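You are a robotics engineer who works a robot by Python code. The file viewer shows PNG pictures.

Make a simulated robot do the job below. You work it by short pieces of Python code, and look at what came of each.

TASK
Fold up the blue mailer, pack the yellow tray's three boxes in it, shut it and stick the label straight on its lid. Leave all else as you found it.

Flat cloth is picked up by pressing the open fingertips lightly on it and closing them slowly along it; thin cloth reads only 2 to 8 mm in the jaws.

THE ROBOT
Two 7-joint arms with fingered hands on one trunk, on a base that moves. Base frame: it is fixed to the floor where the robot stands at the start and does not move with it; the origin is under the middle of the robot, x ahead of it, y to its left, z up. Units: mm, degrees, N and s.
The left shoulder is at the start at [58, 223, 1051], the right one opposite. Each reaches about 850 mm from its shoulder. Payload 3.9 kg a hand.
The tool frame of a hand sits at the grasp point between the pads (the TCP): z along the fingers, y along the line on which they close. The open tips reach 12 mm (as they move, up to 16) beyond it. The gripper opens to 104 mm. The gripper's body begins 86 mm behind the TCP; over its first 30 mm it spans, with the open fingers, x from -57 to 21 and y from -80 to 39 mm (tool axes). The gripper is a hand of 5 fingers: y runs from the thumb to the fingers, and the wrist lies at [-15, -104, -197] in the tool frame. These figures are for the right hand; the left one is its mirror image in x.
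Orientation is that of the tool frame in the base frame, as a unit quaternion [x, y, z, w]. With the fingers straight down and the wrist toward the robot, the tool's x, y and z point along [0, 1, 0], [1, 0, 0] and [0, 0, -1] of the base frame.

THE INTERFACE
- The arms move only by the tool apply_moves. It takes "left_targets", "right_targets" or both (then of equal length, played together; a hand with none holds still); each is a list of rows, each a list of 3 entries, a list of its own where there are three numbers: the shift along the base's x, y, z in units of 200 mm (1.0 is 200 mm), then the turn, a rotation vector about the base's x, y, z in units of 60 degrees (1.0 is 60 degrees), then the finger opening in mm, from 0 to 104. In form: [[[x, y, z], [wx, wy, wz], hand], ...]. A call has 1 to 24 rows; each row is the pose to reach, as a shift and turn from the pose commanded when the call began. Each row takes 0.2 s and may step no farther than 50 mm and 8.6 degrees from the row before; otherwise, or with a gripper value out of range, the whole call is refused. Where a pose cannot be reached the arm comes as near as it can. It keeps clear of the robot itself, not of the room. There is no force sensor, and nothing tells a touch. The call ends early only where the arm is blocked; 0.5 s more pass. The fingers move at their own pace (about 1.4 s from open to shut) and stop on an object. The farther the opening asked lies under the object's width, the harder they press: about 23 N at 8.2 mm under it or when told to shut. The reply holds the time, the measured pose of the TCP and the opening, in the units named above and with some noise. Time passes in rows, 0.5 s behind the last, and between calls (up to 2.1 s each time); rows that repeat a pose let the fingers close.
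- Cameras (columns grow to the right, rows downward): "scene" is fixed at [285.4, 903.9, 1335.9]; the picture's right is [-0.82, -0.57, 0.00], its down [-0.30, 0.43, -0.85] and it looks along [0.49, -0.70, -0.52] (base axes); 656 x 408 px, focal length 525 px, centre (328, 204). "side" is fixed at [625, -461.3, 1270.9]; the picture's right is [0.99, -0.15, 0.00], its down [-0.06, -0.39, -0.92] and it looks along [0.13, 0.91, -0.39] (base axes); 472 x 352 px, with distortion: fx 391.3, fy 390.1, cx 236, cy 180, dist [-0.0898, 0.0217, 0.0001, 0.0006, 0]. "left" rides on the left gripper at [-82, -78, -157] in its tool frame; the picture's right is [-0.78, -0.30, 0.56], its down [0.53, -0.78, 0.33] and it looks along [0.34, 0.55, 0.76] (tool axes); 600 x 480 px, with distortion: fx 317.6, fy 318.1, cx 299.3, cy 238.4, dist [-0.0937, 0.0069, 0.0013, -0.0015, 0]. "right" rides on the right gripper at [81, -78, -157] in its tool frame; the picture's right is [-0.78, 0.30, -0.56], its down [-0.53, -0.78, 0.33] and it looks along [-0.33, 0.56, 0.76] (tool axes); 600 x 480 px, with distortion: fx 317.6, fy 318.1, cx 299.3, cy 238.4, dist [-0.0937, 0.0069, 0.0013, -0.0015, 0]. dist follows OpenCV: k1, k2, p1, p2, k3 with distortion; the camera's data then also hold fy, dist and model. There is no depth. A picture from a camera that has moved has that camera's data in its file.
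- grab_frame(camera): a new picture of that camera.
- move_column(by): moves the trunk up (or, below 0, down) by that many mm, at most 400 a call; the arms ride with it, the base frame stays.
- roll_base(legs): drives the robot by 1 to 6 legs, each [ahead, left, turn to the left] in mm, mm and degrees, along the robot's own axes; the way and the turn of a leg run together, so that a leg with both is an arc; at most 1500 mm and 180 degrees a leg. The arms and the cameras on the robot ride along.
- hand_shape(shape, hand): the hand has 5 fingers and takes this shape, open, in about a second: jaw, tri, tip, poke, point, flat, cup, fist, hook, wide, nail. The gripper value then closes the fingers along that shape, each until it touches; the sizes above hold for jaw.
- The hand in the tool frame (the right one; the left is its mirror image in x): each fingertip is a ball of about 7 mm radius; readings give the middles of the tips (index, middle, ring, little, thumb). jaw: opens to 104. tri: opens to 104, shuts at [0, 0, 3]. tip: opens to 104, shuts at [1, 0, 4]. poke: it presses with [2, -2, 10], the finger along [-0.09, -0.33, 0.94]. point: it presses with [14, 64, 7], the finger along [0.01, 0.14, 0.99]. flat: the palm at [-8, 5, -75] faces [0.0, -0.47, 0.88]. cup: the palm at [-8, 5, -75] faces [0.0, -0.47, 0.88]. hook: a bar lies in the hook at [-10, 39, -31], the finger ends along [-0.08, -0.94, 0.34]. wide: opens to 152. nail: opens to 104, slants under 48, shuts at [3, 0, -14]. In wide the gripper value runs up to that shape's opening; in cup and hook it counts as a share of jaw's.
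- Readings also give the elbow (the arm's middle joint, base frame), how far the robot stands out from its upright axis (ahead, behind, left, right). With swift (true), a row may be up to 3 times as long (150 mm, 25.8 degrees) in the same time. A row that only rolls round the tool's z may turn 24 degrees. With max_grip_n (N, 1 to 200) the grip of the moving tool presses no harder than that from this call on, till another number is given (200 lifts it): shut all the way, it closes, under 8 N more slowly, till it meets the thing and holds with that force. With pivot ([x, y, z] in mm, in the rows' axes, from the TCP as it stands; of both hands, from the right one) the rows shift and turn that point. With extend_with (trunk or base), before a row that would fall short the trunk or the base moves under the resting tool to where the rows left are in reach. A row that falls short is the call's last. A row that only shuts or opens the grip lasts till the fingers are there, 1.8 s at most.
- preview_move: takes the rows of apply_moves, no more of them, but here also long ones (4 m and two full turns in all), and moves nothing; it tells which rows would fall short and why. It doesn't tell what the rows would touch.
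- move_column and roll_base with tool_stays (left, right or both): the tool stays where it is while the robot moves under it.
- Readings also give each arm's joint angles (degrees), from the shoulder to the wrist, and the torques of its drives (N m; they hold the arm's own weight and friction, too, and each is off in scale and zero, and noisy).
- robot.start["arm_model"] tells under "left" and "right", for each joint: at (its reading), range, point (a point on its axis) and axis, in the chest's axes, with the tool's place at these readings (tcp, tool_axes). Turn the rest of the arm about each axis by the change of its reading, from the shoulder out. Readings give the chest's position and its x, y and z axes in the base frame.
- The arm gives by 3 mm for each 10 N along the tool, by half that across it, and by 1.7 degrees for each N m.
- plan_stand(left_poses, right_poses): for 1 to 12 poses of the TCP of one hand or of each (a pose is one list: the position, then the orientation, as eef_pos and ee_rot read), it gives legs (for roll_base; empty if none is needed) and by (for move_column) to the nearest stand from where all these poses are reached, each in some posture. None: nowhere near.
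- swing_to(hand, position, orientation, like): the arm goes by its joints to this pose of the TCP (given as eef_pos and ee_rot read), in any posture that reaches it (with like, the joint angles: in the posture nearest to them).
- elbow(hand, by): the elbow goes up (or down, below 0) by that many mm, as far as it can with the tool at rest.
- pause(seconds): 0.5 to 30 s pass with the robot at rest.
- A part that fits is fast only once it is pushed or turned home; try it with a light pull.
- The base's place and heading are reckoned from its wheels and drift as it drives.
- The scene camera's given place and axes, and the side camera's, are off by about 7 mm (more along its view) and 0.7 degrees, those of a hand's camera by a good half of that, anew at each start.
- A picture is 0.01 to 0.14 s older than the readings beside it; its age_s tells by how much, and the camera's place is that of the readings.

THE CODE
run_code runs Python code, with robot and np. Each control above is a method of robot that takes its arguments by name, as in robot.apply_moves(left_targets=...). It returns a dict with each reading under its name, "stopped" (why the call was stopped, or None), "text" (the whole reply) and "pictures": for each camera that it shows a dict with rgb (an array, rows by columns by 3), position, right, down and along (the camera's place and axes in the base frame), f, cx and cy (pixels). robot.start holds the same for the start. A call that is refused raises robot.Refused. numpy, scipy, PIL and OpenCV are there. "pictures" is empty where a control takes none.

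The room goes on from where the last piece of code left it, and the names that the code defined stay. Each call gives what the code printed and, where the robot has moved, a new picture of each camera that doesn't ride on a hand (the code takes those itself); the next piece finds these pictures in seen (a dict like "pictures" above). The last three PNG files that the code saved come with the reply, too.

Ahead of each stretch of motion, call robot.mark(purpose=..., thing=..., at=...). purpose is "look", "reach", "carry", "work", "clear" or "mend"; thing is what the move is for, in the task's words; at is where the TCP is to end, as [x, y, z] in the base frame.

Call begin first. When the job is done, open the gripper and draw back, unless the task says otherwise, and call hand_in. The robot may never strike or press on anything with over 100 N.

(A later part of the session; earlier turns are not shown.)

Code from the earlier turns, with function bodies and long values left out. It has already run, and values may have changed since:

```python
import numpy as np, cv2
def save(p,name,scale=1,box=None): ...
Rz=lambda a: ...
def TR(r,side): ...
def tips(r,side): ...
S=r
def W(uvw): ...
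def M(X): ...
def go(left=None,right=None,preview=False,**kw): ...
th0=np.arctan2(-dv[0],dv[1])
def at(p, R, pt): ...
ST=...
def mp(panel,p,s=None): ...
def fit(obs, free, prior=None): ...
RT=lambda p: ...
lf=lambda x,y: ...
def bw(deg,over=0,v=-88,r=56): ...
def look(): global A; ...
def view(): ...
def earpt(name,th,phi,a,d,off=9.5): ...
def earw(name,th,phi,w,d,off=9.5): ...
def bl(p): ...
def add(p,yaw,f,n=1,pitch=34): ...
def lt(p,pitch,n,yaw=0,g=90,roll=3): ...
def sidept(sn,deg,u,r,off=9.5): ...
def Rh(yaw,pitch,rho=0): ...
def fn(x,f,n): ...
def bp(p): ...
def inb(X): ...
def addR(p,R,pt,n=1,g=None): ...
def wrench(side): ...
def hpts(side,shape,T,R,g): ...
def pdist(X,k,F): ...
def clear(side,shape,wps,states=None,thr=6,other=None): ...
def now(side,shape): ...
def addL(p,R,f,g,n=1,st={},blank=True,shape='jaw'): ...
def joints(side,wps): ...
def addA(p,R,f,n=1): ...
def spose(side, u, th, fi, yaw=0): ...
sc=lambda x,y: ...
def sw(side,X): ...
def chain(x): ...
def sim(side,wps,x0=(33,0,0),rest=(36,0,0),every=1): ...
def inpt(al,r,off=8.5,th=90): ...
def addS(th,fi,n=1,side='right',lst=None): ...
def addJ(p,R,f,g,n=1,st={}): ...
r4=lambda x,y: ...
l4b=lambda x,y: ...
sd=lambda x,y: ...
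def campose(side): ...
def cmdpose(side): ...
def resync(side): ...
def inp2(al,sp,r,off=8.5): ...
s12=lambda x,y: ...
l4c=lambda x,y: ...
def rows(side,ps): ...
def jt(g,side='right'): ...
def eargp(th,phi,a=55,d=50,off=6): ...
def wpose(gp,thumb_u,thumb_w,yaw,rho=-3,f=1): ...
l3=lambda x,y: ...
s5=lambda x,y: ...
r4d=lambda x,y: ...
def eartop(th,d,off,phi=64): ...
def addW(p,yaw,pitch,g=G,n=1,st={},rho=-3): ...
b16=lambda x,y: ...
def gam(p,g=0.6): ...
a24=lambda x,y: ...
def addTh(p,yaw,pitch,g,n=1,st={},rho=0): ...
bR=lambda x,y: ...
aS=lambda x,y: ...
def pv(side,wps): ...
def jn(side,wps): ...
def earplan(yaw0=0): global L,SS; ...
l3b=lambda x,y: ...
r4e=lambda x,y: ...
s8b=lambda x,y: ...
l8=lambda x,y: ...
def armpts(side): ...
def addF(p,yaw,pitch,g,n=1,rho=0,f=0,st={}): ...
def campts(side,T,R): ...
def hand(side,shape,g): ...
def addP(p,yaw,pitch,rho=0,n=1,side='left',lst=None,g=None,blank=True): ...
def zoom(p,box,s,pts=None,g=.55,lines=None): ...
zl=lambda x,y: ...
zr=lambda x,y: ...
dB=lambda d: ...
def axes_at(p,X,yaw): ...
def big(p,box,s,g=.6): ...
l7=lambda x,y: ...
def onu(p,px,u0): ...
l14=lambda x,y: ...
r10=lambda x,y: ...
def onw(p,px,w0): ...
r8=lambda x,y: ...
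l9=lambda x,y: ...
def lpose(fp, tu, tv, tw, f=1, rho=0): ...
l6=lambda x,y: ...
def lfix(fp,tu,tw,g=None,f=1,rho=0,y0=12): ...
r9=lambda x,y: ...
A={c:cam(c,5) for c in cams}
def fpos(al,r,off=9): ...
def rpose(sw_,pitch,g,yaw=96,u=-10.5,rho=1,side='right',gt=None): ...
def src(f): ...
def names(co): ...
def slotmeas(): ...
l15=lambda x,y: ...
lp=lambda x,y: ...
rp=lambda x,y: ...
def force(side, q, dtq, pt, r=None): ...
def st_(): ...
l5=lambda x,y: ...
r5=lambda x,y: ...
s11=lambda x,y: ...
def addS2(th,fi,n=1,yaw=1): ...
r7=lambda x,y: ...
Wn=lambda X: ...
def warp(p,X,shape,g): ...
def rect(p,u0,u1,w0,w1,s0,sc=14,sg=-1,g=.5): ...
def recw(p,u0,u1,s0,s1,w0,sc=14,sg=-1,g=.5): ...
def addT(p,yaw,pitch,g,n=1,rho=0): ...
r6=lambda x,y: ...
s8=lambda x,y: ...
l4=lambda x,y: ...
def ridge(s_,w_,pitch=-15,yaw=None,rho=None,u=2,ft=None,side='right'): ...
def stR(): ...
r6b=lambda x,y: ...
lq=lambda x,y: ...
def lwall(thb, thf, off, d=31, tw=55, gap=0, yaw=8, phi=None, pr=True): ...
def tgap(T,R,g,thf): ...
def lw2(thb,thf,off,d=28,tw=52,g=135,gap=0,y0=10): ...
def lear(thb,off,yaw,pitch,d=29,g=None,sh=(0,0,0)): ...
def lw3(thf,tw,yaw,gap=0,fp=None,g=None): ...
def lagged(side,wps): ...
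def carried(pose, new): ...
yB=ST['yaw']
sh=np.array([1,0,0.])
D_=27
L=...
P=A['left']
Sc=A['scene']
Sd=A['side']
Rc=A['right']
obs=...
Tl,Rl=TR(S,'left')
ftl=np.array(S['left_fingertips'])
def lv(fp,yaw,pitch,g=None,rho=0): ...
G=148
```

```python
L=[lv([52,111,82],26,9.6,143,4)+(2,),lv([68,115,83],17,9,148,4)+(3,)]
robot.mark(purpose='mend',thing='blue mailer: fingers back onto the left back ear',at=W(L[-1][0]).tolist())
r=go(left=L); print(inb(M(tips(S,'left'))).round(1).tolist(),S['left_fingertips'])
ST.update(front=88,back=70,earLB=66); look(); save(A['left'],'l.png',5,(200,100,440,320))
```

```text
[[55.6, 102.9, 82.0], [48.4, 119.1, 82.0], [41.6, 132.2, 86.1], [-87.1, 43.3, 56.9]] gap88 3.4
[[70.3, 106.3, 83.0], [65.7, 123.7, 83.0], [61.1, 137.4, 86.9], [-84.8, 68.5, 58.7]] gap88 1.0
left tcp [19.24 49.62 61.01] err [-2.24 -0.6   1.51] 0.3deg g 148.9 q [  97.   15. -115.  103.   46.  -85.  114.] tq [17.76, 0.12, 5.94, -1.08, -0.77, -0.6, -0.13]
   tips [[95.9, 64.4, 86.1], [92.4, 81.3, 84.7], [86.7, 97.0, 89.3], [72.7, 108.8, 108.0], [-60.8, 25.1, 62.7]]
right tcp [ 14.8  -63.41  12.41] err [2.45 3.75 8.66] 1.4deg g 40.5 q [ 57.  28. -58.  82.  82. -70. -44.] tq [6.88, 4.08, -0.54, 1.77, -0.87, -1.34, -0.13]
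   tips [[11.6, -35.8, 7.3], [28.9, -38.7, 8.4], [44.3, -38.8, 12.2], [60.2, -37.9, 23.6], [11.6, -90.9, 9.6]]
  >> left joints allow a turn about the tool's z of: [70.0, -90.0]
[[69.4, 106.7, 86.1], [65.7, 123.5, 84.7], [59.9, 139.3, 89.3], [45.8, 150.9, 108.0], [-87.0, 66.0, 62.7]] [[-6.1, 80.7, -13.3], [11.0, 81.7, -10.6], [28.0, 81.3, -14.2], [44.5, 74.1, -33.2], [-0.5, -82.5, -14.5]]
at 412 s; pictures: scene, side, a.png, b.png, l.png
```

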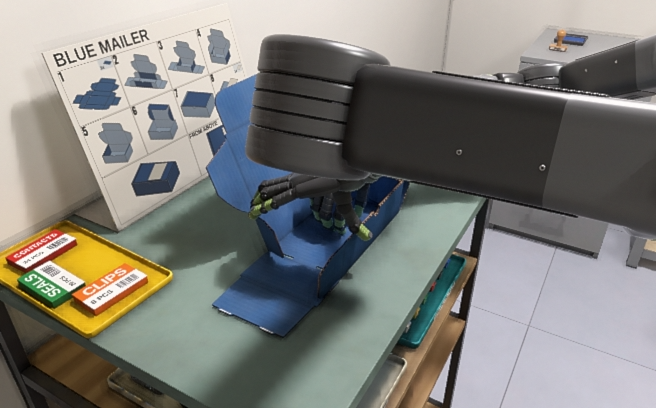

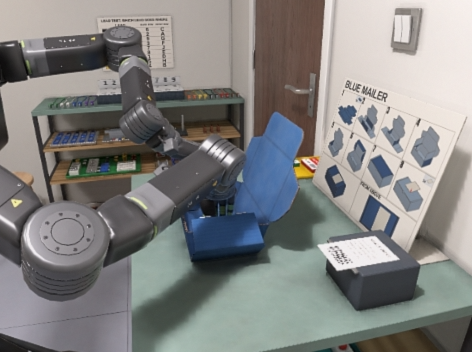

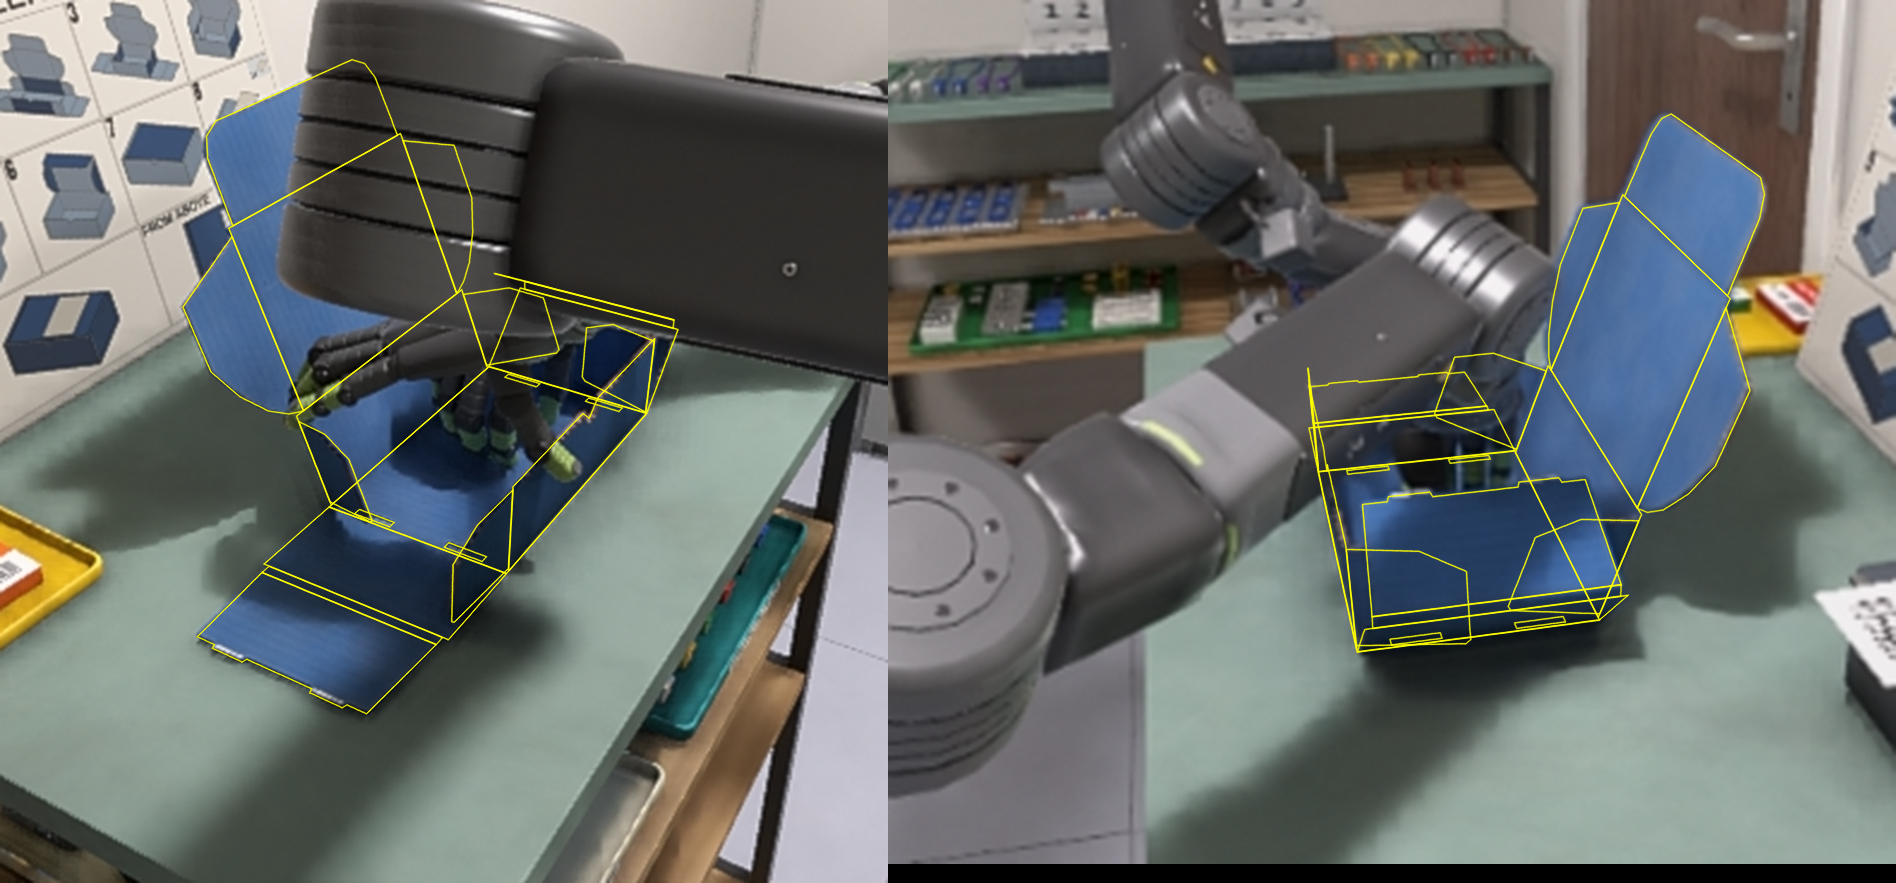

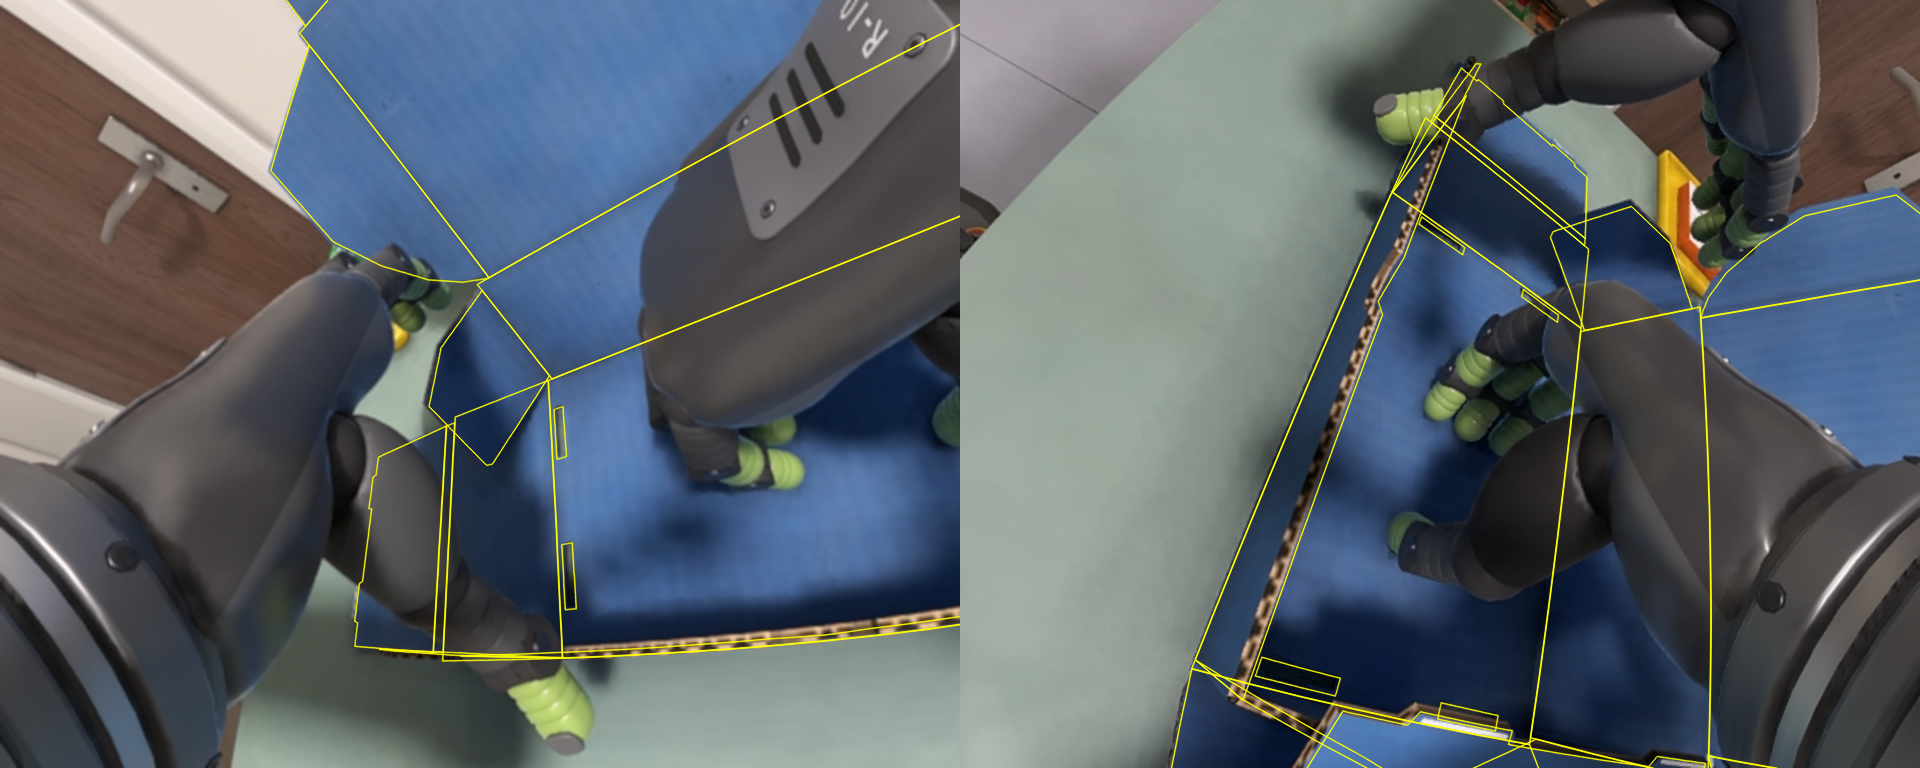

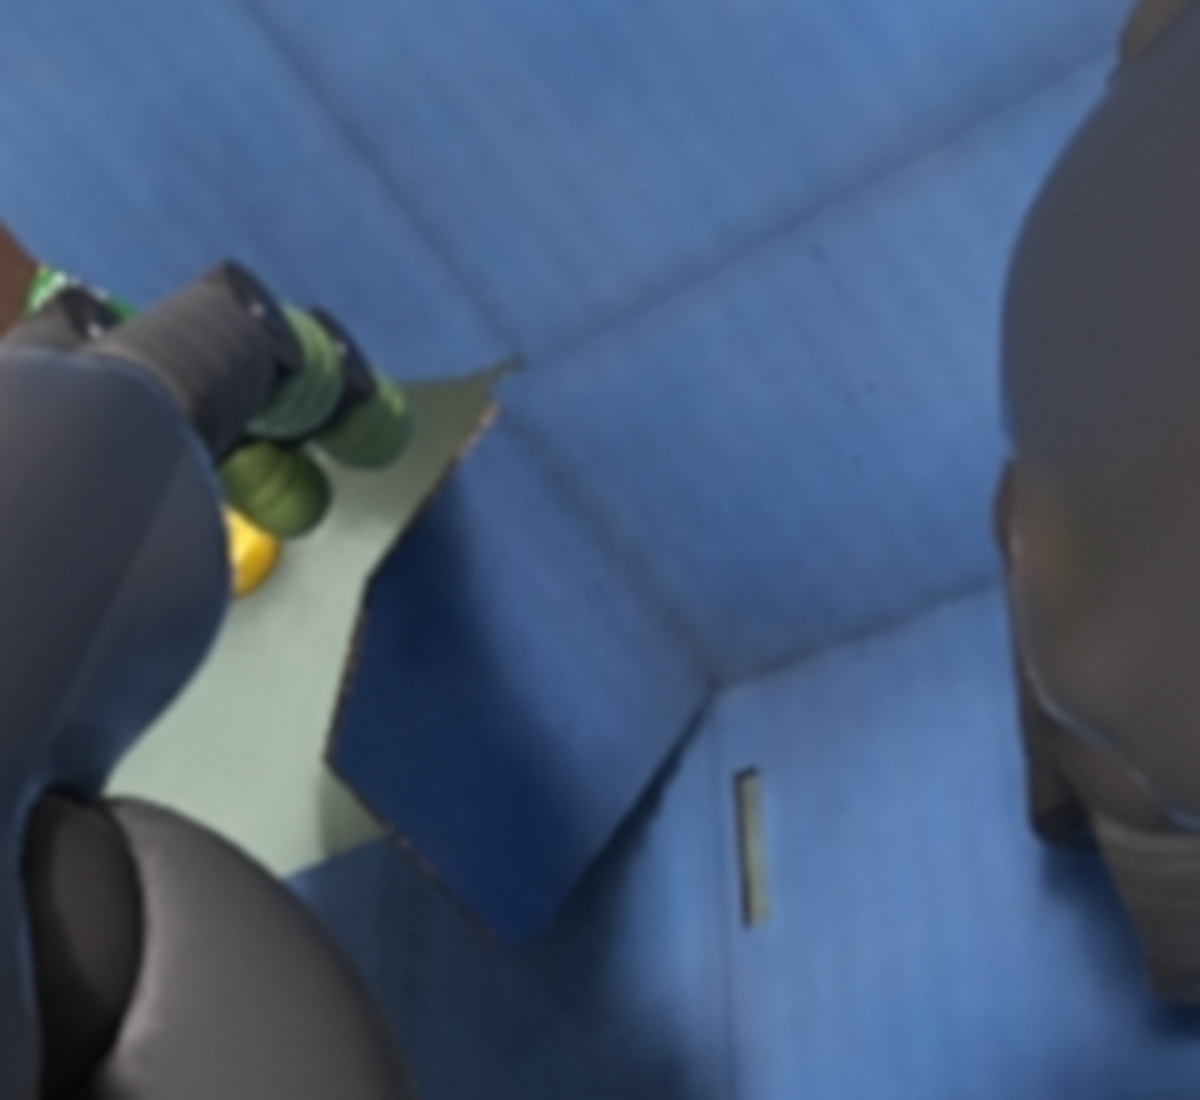

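```python
ST.update(front=87.5,back=69.5,earLB=63.5); print(eartop(69.5,25,0,63.5),eartop(69.5,28,0,63.5),eartop(88,26,0,63.5))
L=[lv([68.5,116.3,71],17,4.5,148,4)+(1,),lv([68,116.3,61.5],17,1.5,148,4)+(2,),lv([62,116.3,59.5],23.5,1,148,4)+(1,),lv([55.5,116.3,57.5],29,0.3,148,4)+(1,),lv([51,116.3,56],32.5,0,148,4)+(2,)]
clear('left','jaw',L,None,thr=25,other=armpts('right')); tq_l0=np.array(S['left_joint torques'])
robot.mark(purpose='work',thing='blue mailer: hold the front and back walls upright',at=W(L[-1][0]).tolist())
r=go(left=L); print(inb(M(tips(S,'left'))).round(1).tolist(),S['left_fingertips'])
ST.update(front=88,back=88); look(); save(A['left'],'l.png',5,(200,100,440,320))
```

```text
[ 69.24 116.55  65.93] [ 66.67 117.89  66.72] [ 47.36 117.    62.89]
[[70.8, 107.7, 71.0], [66.2, 124.9, 71.0], [61.8, 138.7, 74.9], [-85.4, 68.5, 59.3]] gap88 0.8
[[70.4, 107.7, 61.6], [65.6, 124.9, 61.4], [61.4, 138.8, 65.4], [-86.1, 67.9, 58.2]] gap88 0.3
[[65.3, 108.0, 59.6], [58.7, 124.6, 59.4], [52.9, 137.9, 63.4], [-85.6, 50.6, 57.6]] gap88 -0.4
[[59.6, 108.4, 57.6], [51.4, 124.2, 57.4], [44.4, 136.9, 61.4], [-85.0, 36.7, 57.6]] gap88 -0.9
[[55.6, 108.6, 56.1], [46.4, 124.0, 55.9], [38.7, 136.2, 59.9], [-84.4, 28.2, 56.9]] gap88 -1.7
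0 wp 0 {'front': (0.9, 't2'), 'back': (15.4, 'i2'), 'lid': (17.5, 'i2'), 'earLB': (-1.2, 'm2'), 'dustL': (15.5, 'i2')}
1 wp 1 {'front': (0.6, 't2'), 'back': (14.0, 'i2'), 'lid': (16.6, 'i2'), 'earLB': (-2.0, 'm2'), 'dustL': (15.1, 'i2')}
2 wp 1 {'front': (0.3, 't2'), 'back': (12.6, 'i2'), 'lid': (16.5, 'i2'), 'earLB': (-3.2, 'm2'), 'dustL': (15.2, 'i2')}
3 wp 2 {'front': (-0.4, 't2'), 'back': (13.8, 'i2'), 'lid': (18.2, 'i2'), 'earLB': (-6.7, 'm2'), 'dustL': (17.2, 'i2'), 'hand': (17.2, 'cam')}
4 wp 3 {'front': (-1.0, 't2'), 'back': (18.1, 'i2'), 'lid': (23.4, 'i2'), 'earLB': (-8.0, 'm2'), 'dustL': (22.8, 'i2'), 'hand': (3.7, 'cam')}
5 wp 4 {'front': (-1.3, 't2'), 'back': (21.8, 'i2'), 'earLB': (-7.9, 'm2'), 'hand': (-0.2, 'cam')}
6 wp 4 {'front': (-1.8, 't2'), 'back': (23.4, 'i2'), 'earLB': (-7.4, 'm2'), 'hand': (-4.0, 'cam')}
left tcp [12.25 28.84 51.41] err [ 0.93 -1.95  6.69] 2.2deg g 149.8 q [  94.    9. -110.   93.   57.  -91.  119.] tq [11.31, 1.47, 2.16, -1.32, 1.45, -0.27, -0.03]
   tips [[88.6, 64.7, 69.0], [79.3, 79.9, 66.0], [63.1, 91.7, 65.3], [51.7, 101.5, 86.7], [-58.7, -12.5, 63.0]]
right tcp [ 13.93 -64.14  13.31] err [1.58 3.02 9.56] 1.4deg g 41.4 q [ 57.  28. -58.  82.  82. -70. -44.] tq [6.91, 4.18, -0.44, 2.61, -0.64, -1.49, -0.04]
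   tips [[10.9, -36.4, 8.6], [28.0, -39.5, 9.3], [43.4, -39.5, 13.2], [59.3, -38.6, 24.6], [10.7, -91.6, 10.5]]
  >> left joints allow a turn about the tool's z of: [80.0, -100.0]
[[62.0, 106.9, 69.0], [52.7, 122.0, 66.0], [36.3, 133.7, 65.3], [24.9, 143.5, 86.7], [-84.5, 28.4, 63.0]] [[-7.6, 84.4, -15.4], [10.0, 84.2, -11.4], [28.4, 76.3, -9.9], [43.9, 72.3, -30.6], [1.8, -81.7, -14.1]]
at 414 s; pictures: scene, side, a.png, b.png, l.png
```

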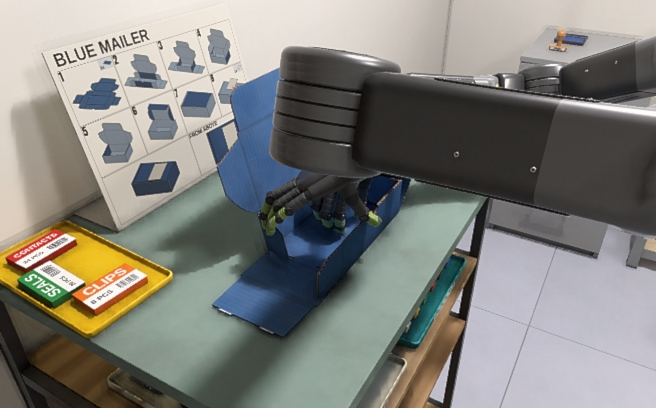

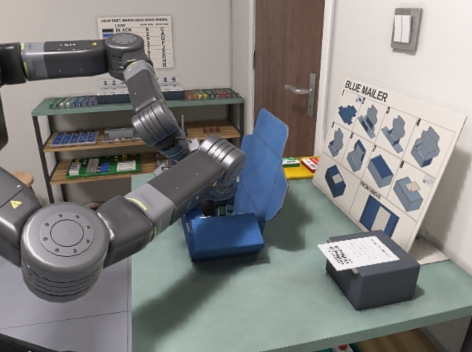

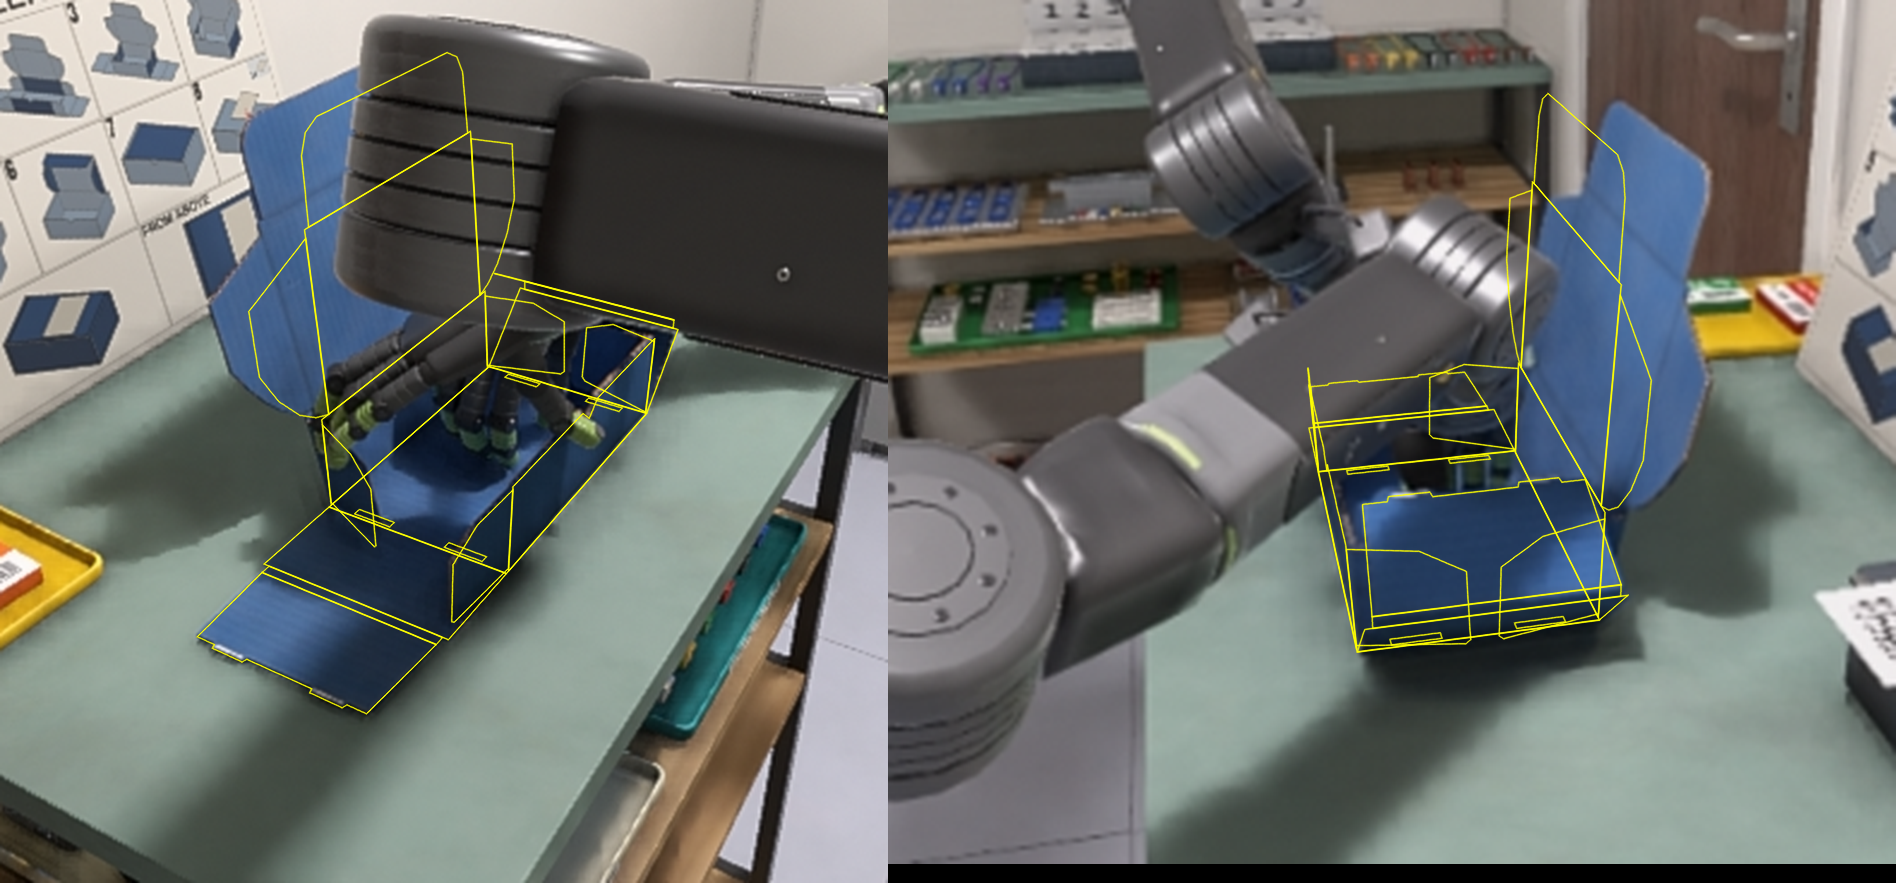

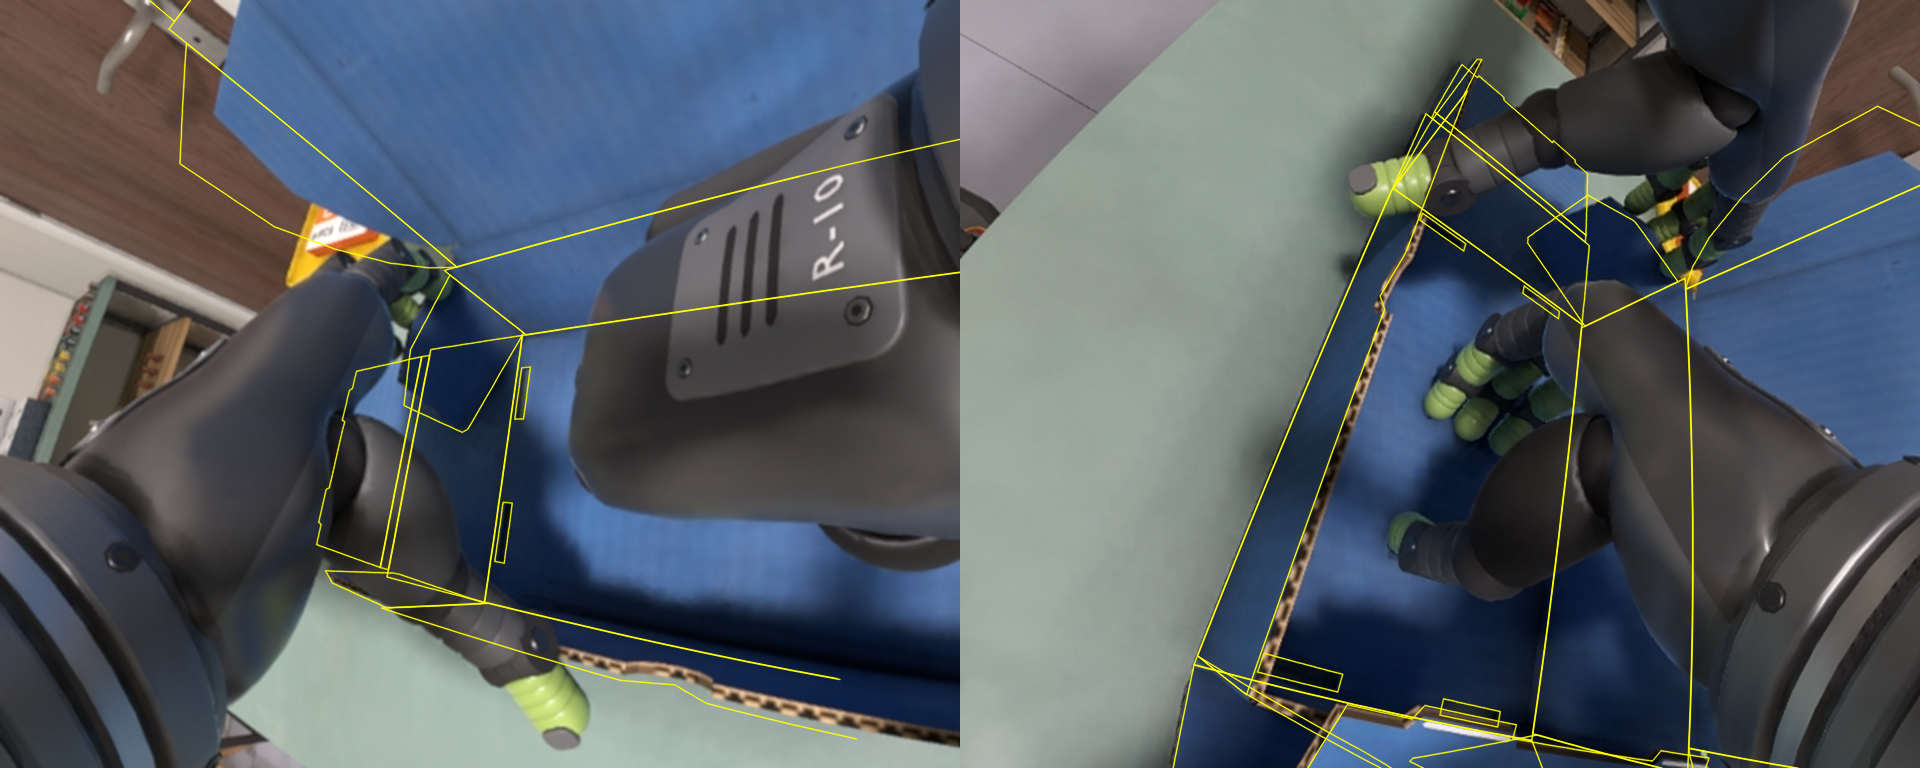

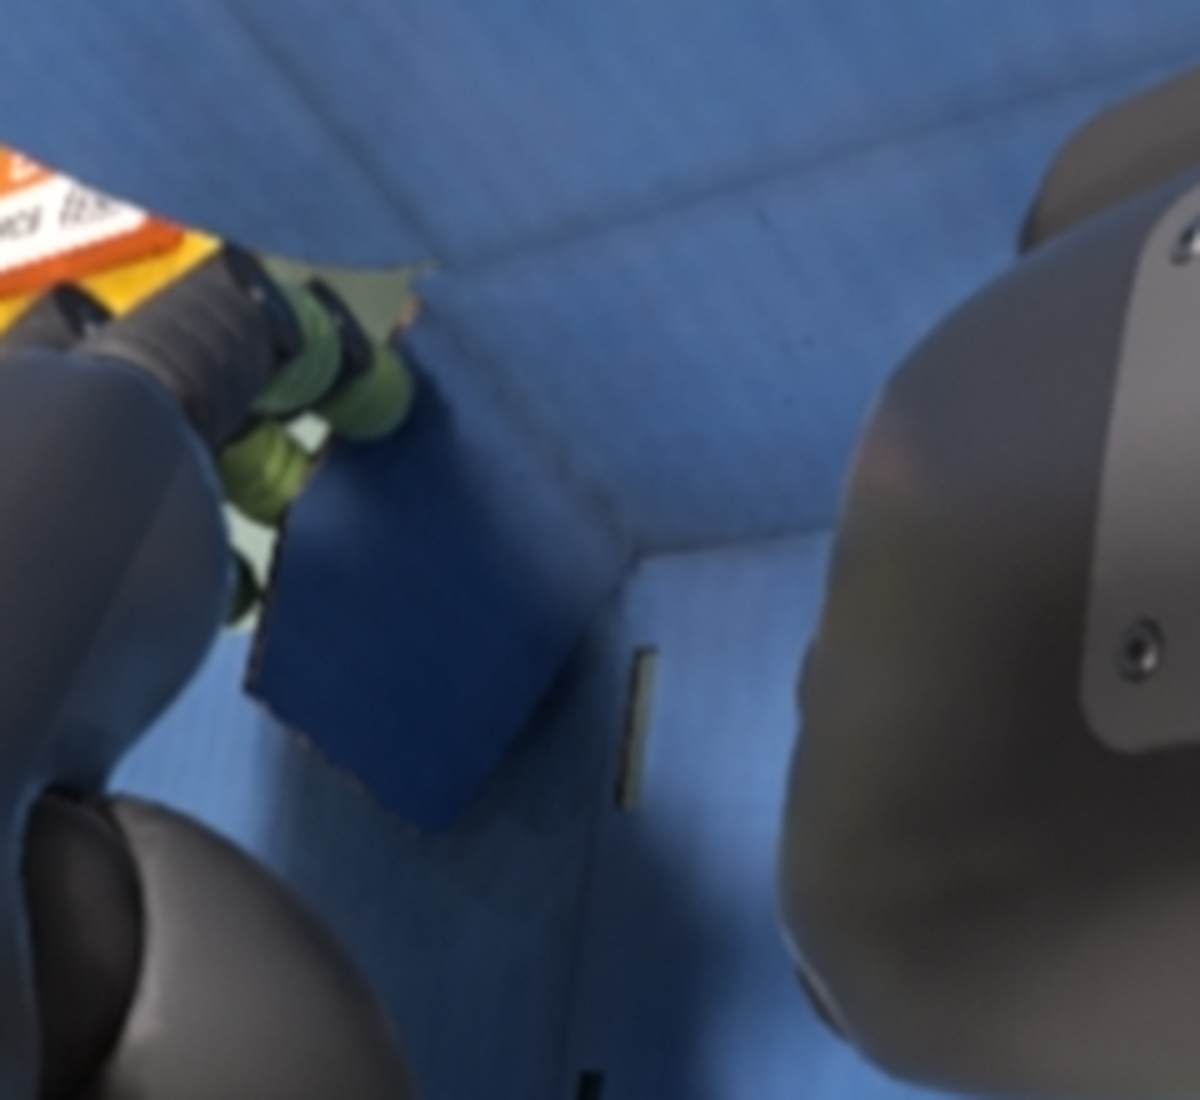

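```python
print('left F',force('left',S['left_joint angles'],np.array(S['left_joint torques'])-tq_l0,[2,82,-8]))
ST.update(back=77,front=89)
L=[lv([62,116.3,59.5],23.5,1,148,4)+(2,)]
U=-5; Rr=[(None,None,None,1),rpose([110,40],2,40,yaw=87,u=-2,rho=0)+(1,),rpose([94,102],5,40,yaw=89,u=0,rho=0)+(2,),rpose([46,118],8,78,yaw=91,u=0,rho=0)+(3,)]
addS2((-68,46),(46,82),2,yaw=2); addS2((-59,39),(53,80),1,yaw=2)
for th_,fi_ in(((-48.3,48),(51,92)),((-35.7,55),(49,96)),((-22,58),(47,90))): addS2(th_,fi_,2 if th_[0]>-30 else 1,yaw=2)
Tq,Rq_,gq=L[0][:3]; Xl,rl,_=hpts('left','jaw',Tq,Rq_,gq)
clear('right','jaw',Rr,[{}]*6+[dict(outR=a_,end=1) for a_ in(56,68,80)],thr=14,other=(Xl,rl)); go(left=L,right=Rr,preview=True)
```

```text
left F (array([ 0.2, -3.3, 11.8]), array([ 0.1, -0.3, -0.1, -0.4,  0.1, -0. ,  0.1]))
[[65.3, 108.0, 59.6], [58.7, 124.6, 59.4], [52.9, 137.9, 63.4], [-85.6, 50.6, 57.6]] gap88 -0.4
g 40 f [110  40] tips [[110.4, 41.2], [109.6, 40.8], [109.6, 44.8], [55.2, 40.3]]
g 40 f [ 94 102] tips [[94.1, 103.2], [93.9, 102.8], [94.2, 106.9], [39.2, 99.4]]
g 78 f [ 46 118] tips [[45.8, 119.4], [46.2, 118.6], [46.9, 122.7], [-46.3, 107.4]]
104.0 [[44.9, 83.8], [45.8, 82.8], [46.1, 87.0], [-68.0, 47.0]]
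104.0 [[52.1, 81.8], [53.1, 80.9], [53.2, 85.0], [-59.0, 40.0]]
93.6 [[50.4, 93.8], [51.3, 93.0], [51.2, 97.1], [-48.3, 49.0]]
79.1 [[48.4, 97.7], [49.3, 97.0], [49.0, 101.0], [-35.7, 56.0]]
61.1 [[46.5, 91.5], [47.4, 91.0], [47.1, 95.0], [-22.0, 59.0]]
0 wp 0 {'base': (-7.8, 'i2'), 'table': (-6.2, 'm2')}
1 wp 1 {'base': (5.5, 'm2'), 'table': (7.5, 'm2')}
2 wp 2 {}
3 wp 2 {'hand': (6.9, 'palm')}
4 wp 3 {'hand': (7.4, 'palm'), 'inR': (5.8, 't2')}
5 wp 3 {'inR': (6.7, 't2'), 'hand': (11.4, 'palm')}
6 wp 3 {}
7 wp 4 {'inR': (13.3, 't2')}
8 wp 4 {'outR': (8.4, 't2'), 'spR': (5.2, 't2'), 'inR': (5.7, 't2')}
9 wp 5 {'outR': (1.4, 't2'), 'spR': (1.3, 't2'), 'inR': (3.2, 't2')}
10 wp 6 {'outR': (2.6, 't2'), 'spR': (2.7, 't2'), 'inR': (7.0, 't2')}
11 wp 7 {'outR': (3.0, 't2'), 'spR': (3.4, 't2'), 'inR': (9.5, 't2')}
12 wp 8 {'earRF': (8.8, 't2'), 'outR': (9.1, 't2'), 'spR': (11.2, 't2')}
13 wp 8 {'earRF': (4.1, 't2'), 'outR': (2.1, 't2'), 'spR': (4.5, 't2'), 'inR': (11.9, 't2')}
14 rows: every row is in reach
left fingertips at the last pose, as now bent (base frame): [[756.0, 398.0, 885.0], [747.0, 415.0, 884.0], [732.0, 426.0, 883.0], [722.0, 437.0, 905.0], [605.0, 328.0, 882.0]]
right fingertips at the last pose, as now bent (base frame): [[688.0, 215.0, 908.0], [705.0, 216.0, 908.0], [721.0, 217.0, 912.0], [736.0, 215.0, 923.0], [699.0, 165.0, 885.0]]
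at 414 s; pictures: scene, side
```

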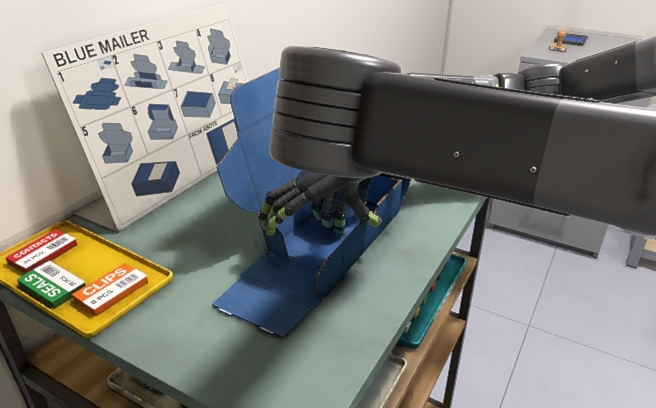

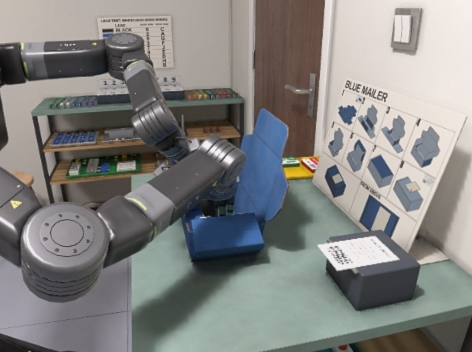

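```python
Rr[2]=rpose([94,104],5,40,yaw=89,u=7,rho=0)+(2,); Rr[3]=rpose([46,124],7,78,yaw=91,u=4,rho=0)+(3,)
robot.mark(purpose='mend',thing='blue mailer: stand the right outer wall up again',at=W(Rr[-1][0]).tolist())
r=go(left=L,right=Rr); print(inb(M(tips(S,'left'))).round(1).tolist(),sw('right',M(tips(S,'right'))).round(1).tolist())
ST.update(outR=80,inR=58,earRF=84,earRB=84); look()
```

```text
g 40 f [ 94 104] tips [[94.1, 105.2], [93.9, 104.8], [94.2, 108.9], [39.2, 101.4]]
g 78 f [ 46 124] tips [[45.8, 125.4], [46.2, 124.6], [47.0, 128.7], [-46.5, 115.0]]
left tcp [17.94 42.61 50.01] err [1.44 0.84 3.17] 0.7deg g 146.6 q [  96.   13. -112.   96.   55.  -85.  114.] tq [14.5, -1.22, 5.14, -0.35, 0.16, 0.47, -0.15]
   tips [[98.1, 68.9, 67.5], [85.9, 83.7, 63.1], [75.4, 97.3, 63.5], [66.5, 108.7, 84.4], [-56.7, 10.5, 59.4]]
right tcp [  19.38 -141.28   79.51] err [ 0.86 -4.19  2.41] 0.8deg g 69.7 q [ 50.  36. -40.  74. 111. -78. -73.] tq [12.87, 1.77, 2.96, 5.37, 1.03, 0.63, 0.16]
   tips [[12.5, -105.2, 91.7], [29.2, -105.6, 92.1], [45.7, -106.0, 95.8], [61.0, -111.3, 105.5], [20.5, -184.7, 55.5]]
  >> left joints allow a turn about the tool's z of: [70.0, -100.0]
  >> right joints allow a turn about the tool's z of: [220.0, -110.0]
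[[71.5, 111.3, 67.5], [59.3, 125.9, 63.1], [48.6, 139.4, 63.5], [39.6, 150.7, 84.4], [-82.7, 51.5, 59.4]] [[43.4, 92.7], [43.1, 93.1], [42.9, 96.8], [37.7, 106.5], [-36.0, 56.5]]
at 419 s; pictures: scene, side, a.png, b.png
```

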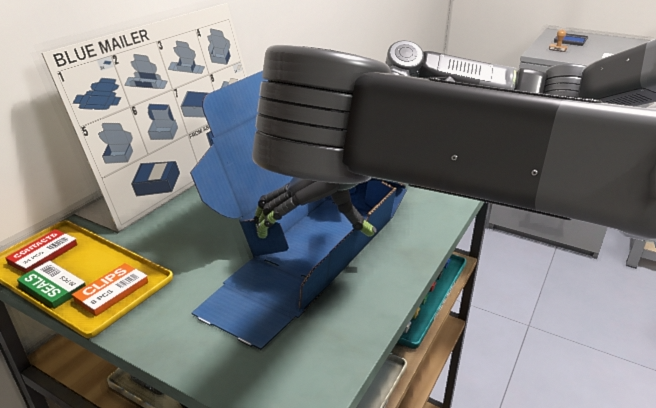

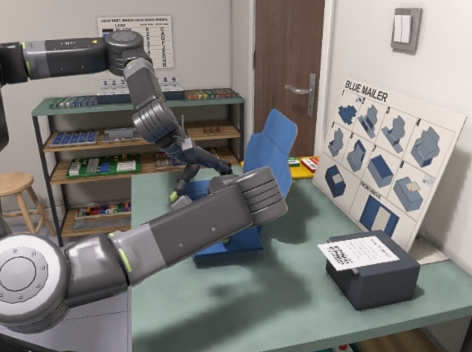

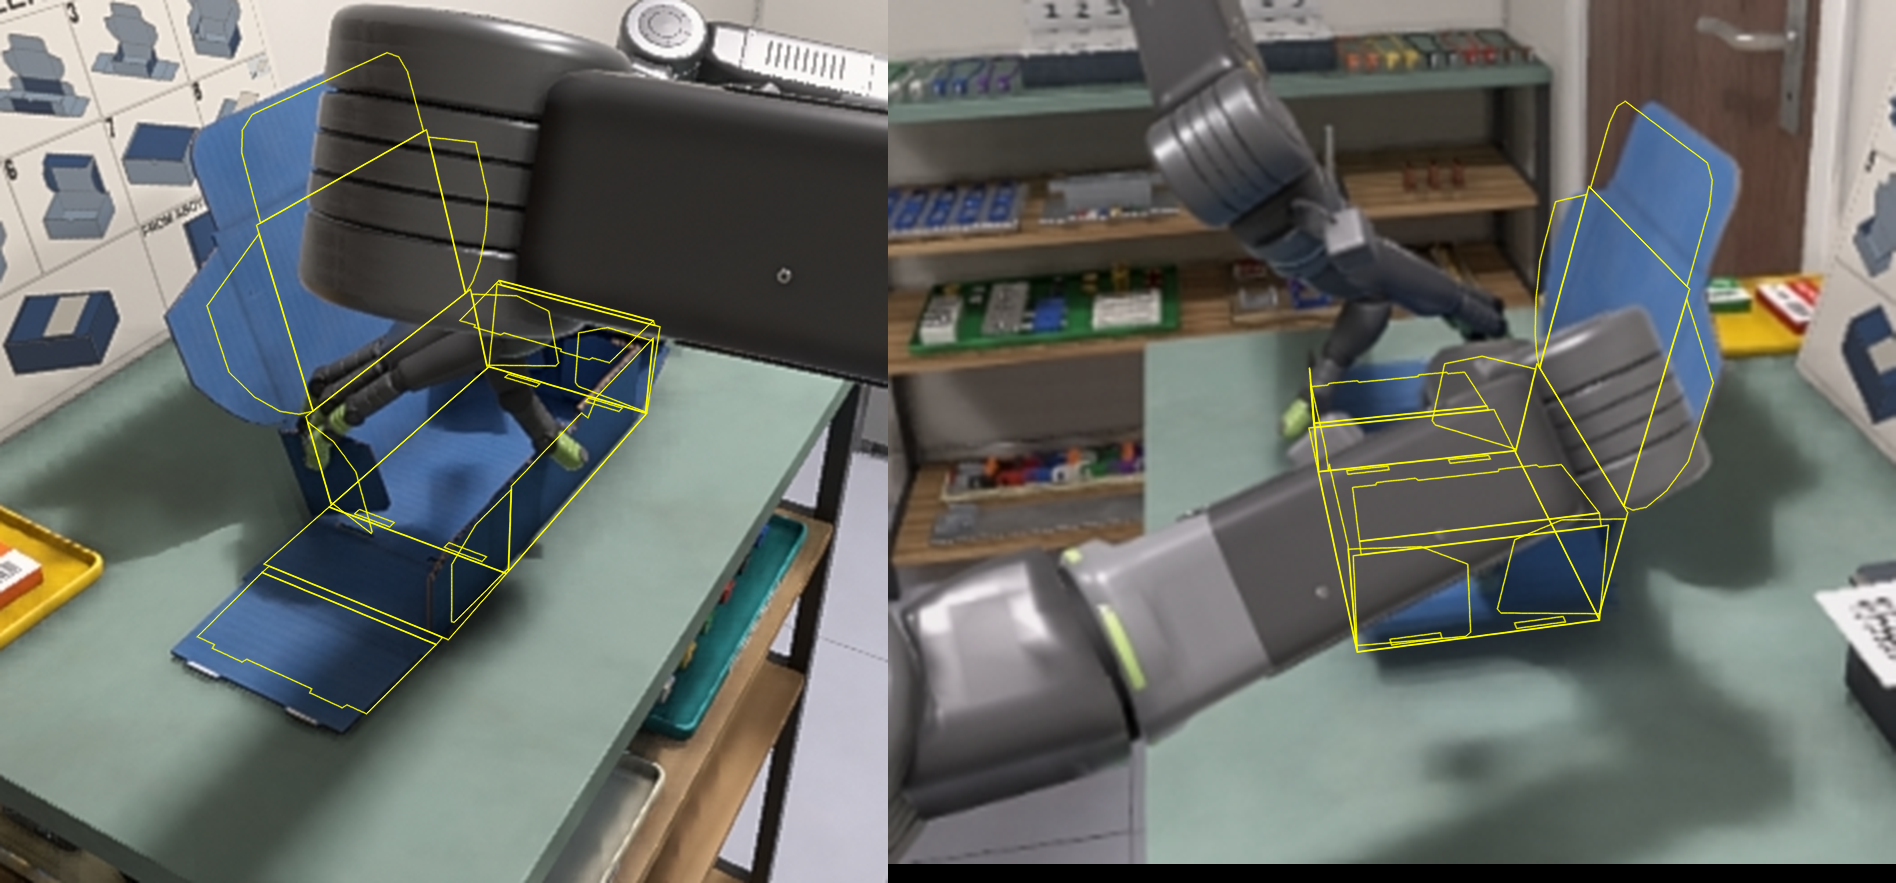

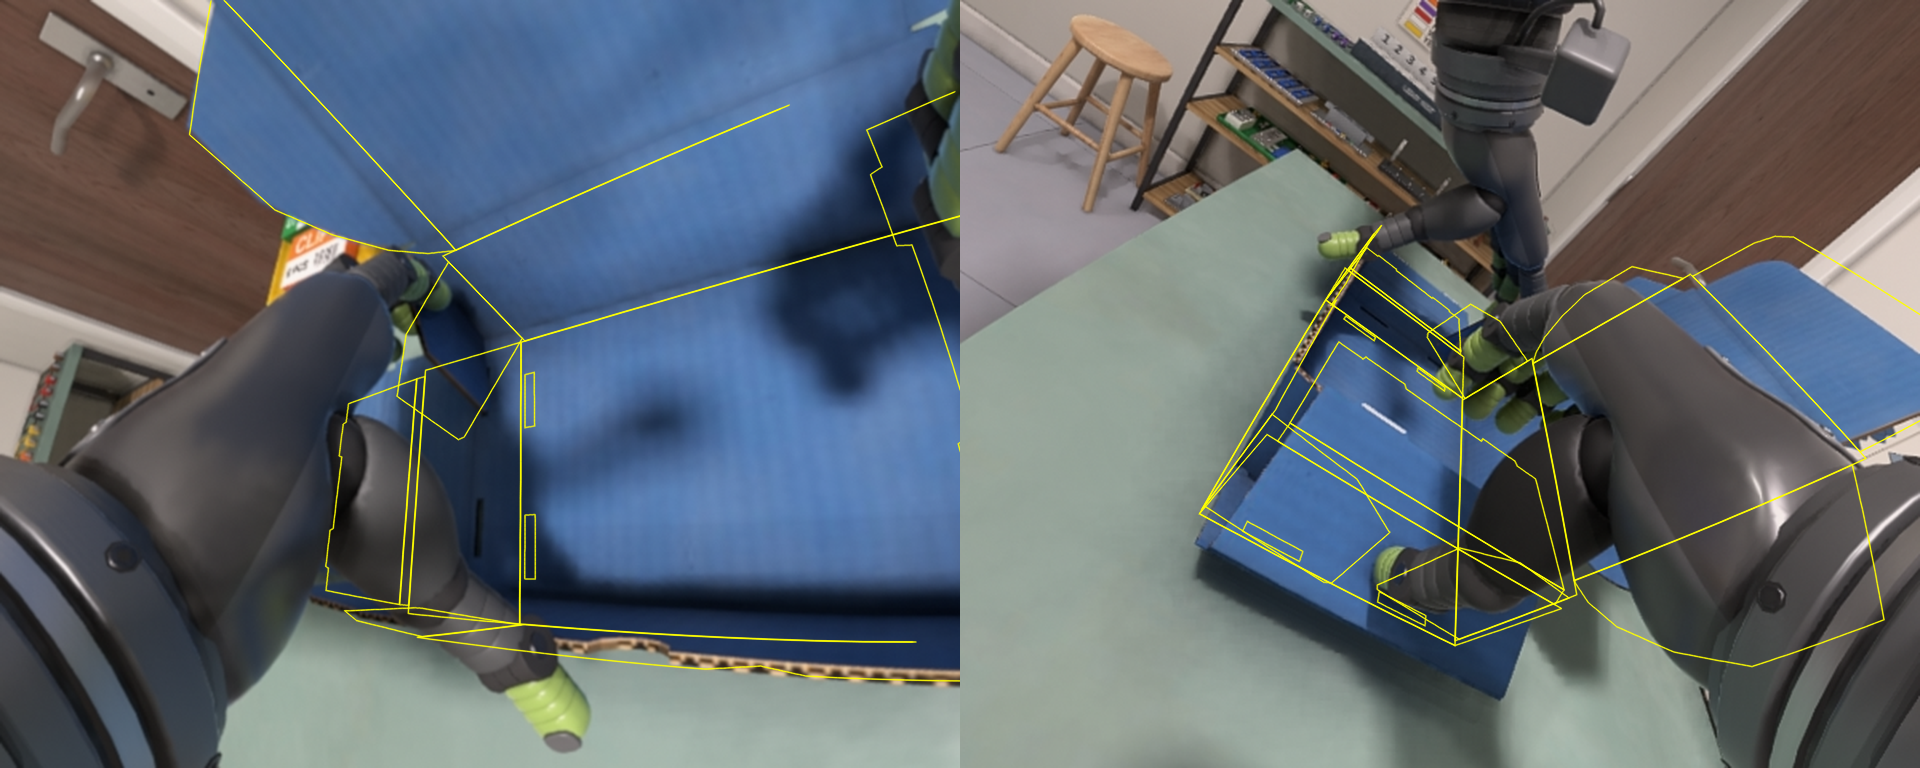

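```python
P=A['left']; Sc=A['scene']; Sd=A['side']; Rc=A['right']; save(P,'l.png',5,(200,100,440,320))
ST.update(u=27,v=-18,yaw=-2,outR=25,spR=45,inR=70,front=86,back=75,earLB=100)
obs=[(P,b16(480,498),'base',(-21,102)),(P,b16(478,557),'base',(-49,102)),(P,b16(622,641),'front',(-124,0,-1)),(P,b16(916,28),'back',(135.5,-97)),(P,b16(426,353),'earLB',(116.5,166.7,-1)),(P,b16(485,413),'earLB',(73,166.7,-1)),
(Rc,bR(1296,365),'front',(-134,-104.5,-1)),(Rc,bR(1197,543),'outR',(-68,-176,-1)),(Rc,bR(1503,696),'inR',(64,-183,-1.5)),(Rc,bR(1333,375),'inR',(-60,-248,-1)),(Rc,bR(1364,405),'inR',(-46,-251,-1)),(Rc,bR(1405,431),'inR',(-24,-251,-1)),
(Sc,a24(171,655),'inL',(60,248)),(Sc,a24(343,730),'inL',(-60,248)),(Sc,a24(164,316),'dustL',(236,155.3)),(Sc,a24(388,507),'earLB',(73,166.7,-1)),(Sd,aS(1370,641),'outR',(-68,-176,-1)),(Sd,aS(1613,612),'outR',(68,-176,-1))]
fit(obs,['u','v','yaw','front','back','earLB','spR','inR','outR']); yB=ST['yaw']
print(inb(M(tips(S,'left'))).round(1).tolist()); print(sw('right',M(tips(S,'right'))).round(1).tolist(),inb(M(tips(S,'right')))[:,0])
print([sw('right',mp(a,b)).round(1).tolist() for a,b in (('outR',(0,-176)),('inR',(0,-183)),('inR',(0,-251)))])
view()
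```

```text
{'u': 32.1, 'v': -14.5, 'yaw': -2.4, 'front': 87.3, 'back': 71.4, 'earLB': 109.9, 'spR': 55.1, 'inR': 63.7, 'outR': 26.3} res [[1.0, -0.3], [0.2, -0.6], [12.9, 0.9], [-0.7, 4.1], [0.5, 1.5], [0.1, 0.2], [1.7, 0.1], [-2.2, 0.1], [3.3, -0.2], [-2.7, 5.8], [-0.4, -3.7], [2.6, -0.0], [-9.5, -0.6], [-12.8, 3.4], [-7.6, 0.6], [-3.4, -2.2], [-1.9, -0.4], [2.1, -0.3]]
[[62.5, 86.1, 67.5], [49.7, 100.3, 63.1], [38.6, 113.5, 63.5], [29.3, 124.5, 84.4], [-89.7, 21.3, 59.4]]
[[15.6, 92.7], [15.8, 93.1], [16.2, 96.8], [11.5, 106.5], [-63.5, 56.5]] [-15.7    1.02  17.52  33.02  -4.42]
[[[-61.9, 31.6]], [[-62.9, 38.5]], [[-7.1, 77.4]]]
at 419 s; pictures: l.png, a.png, b.png
```

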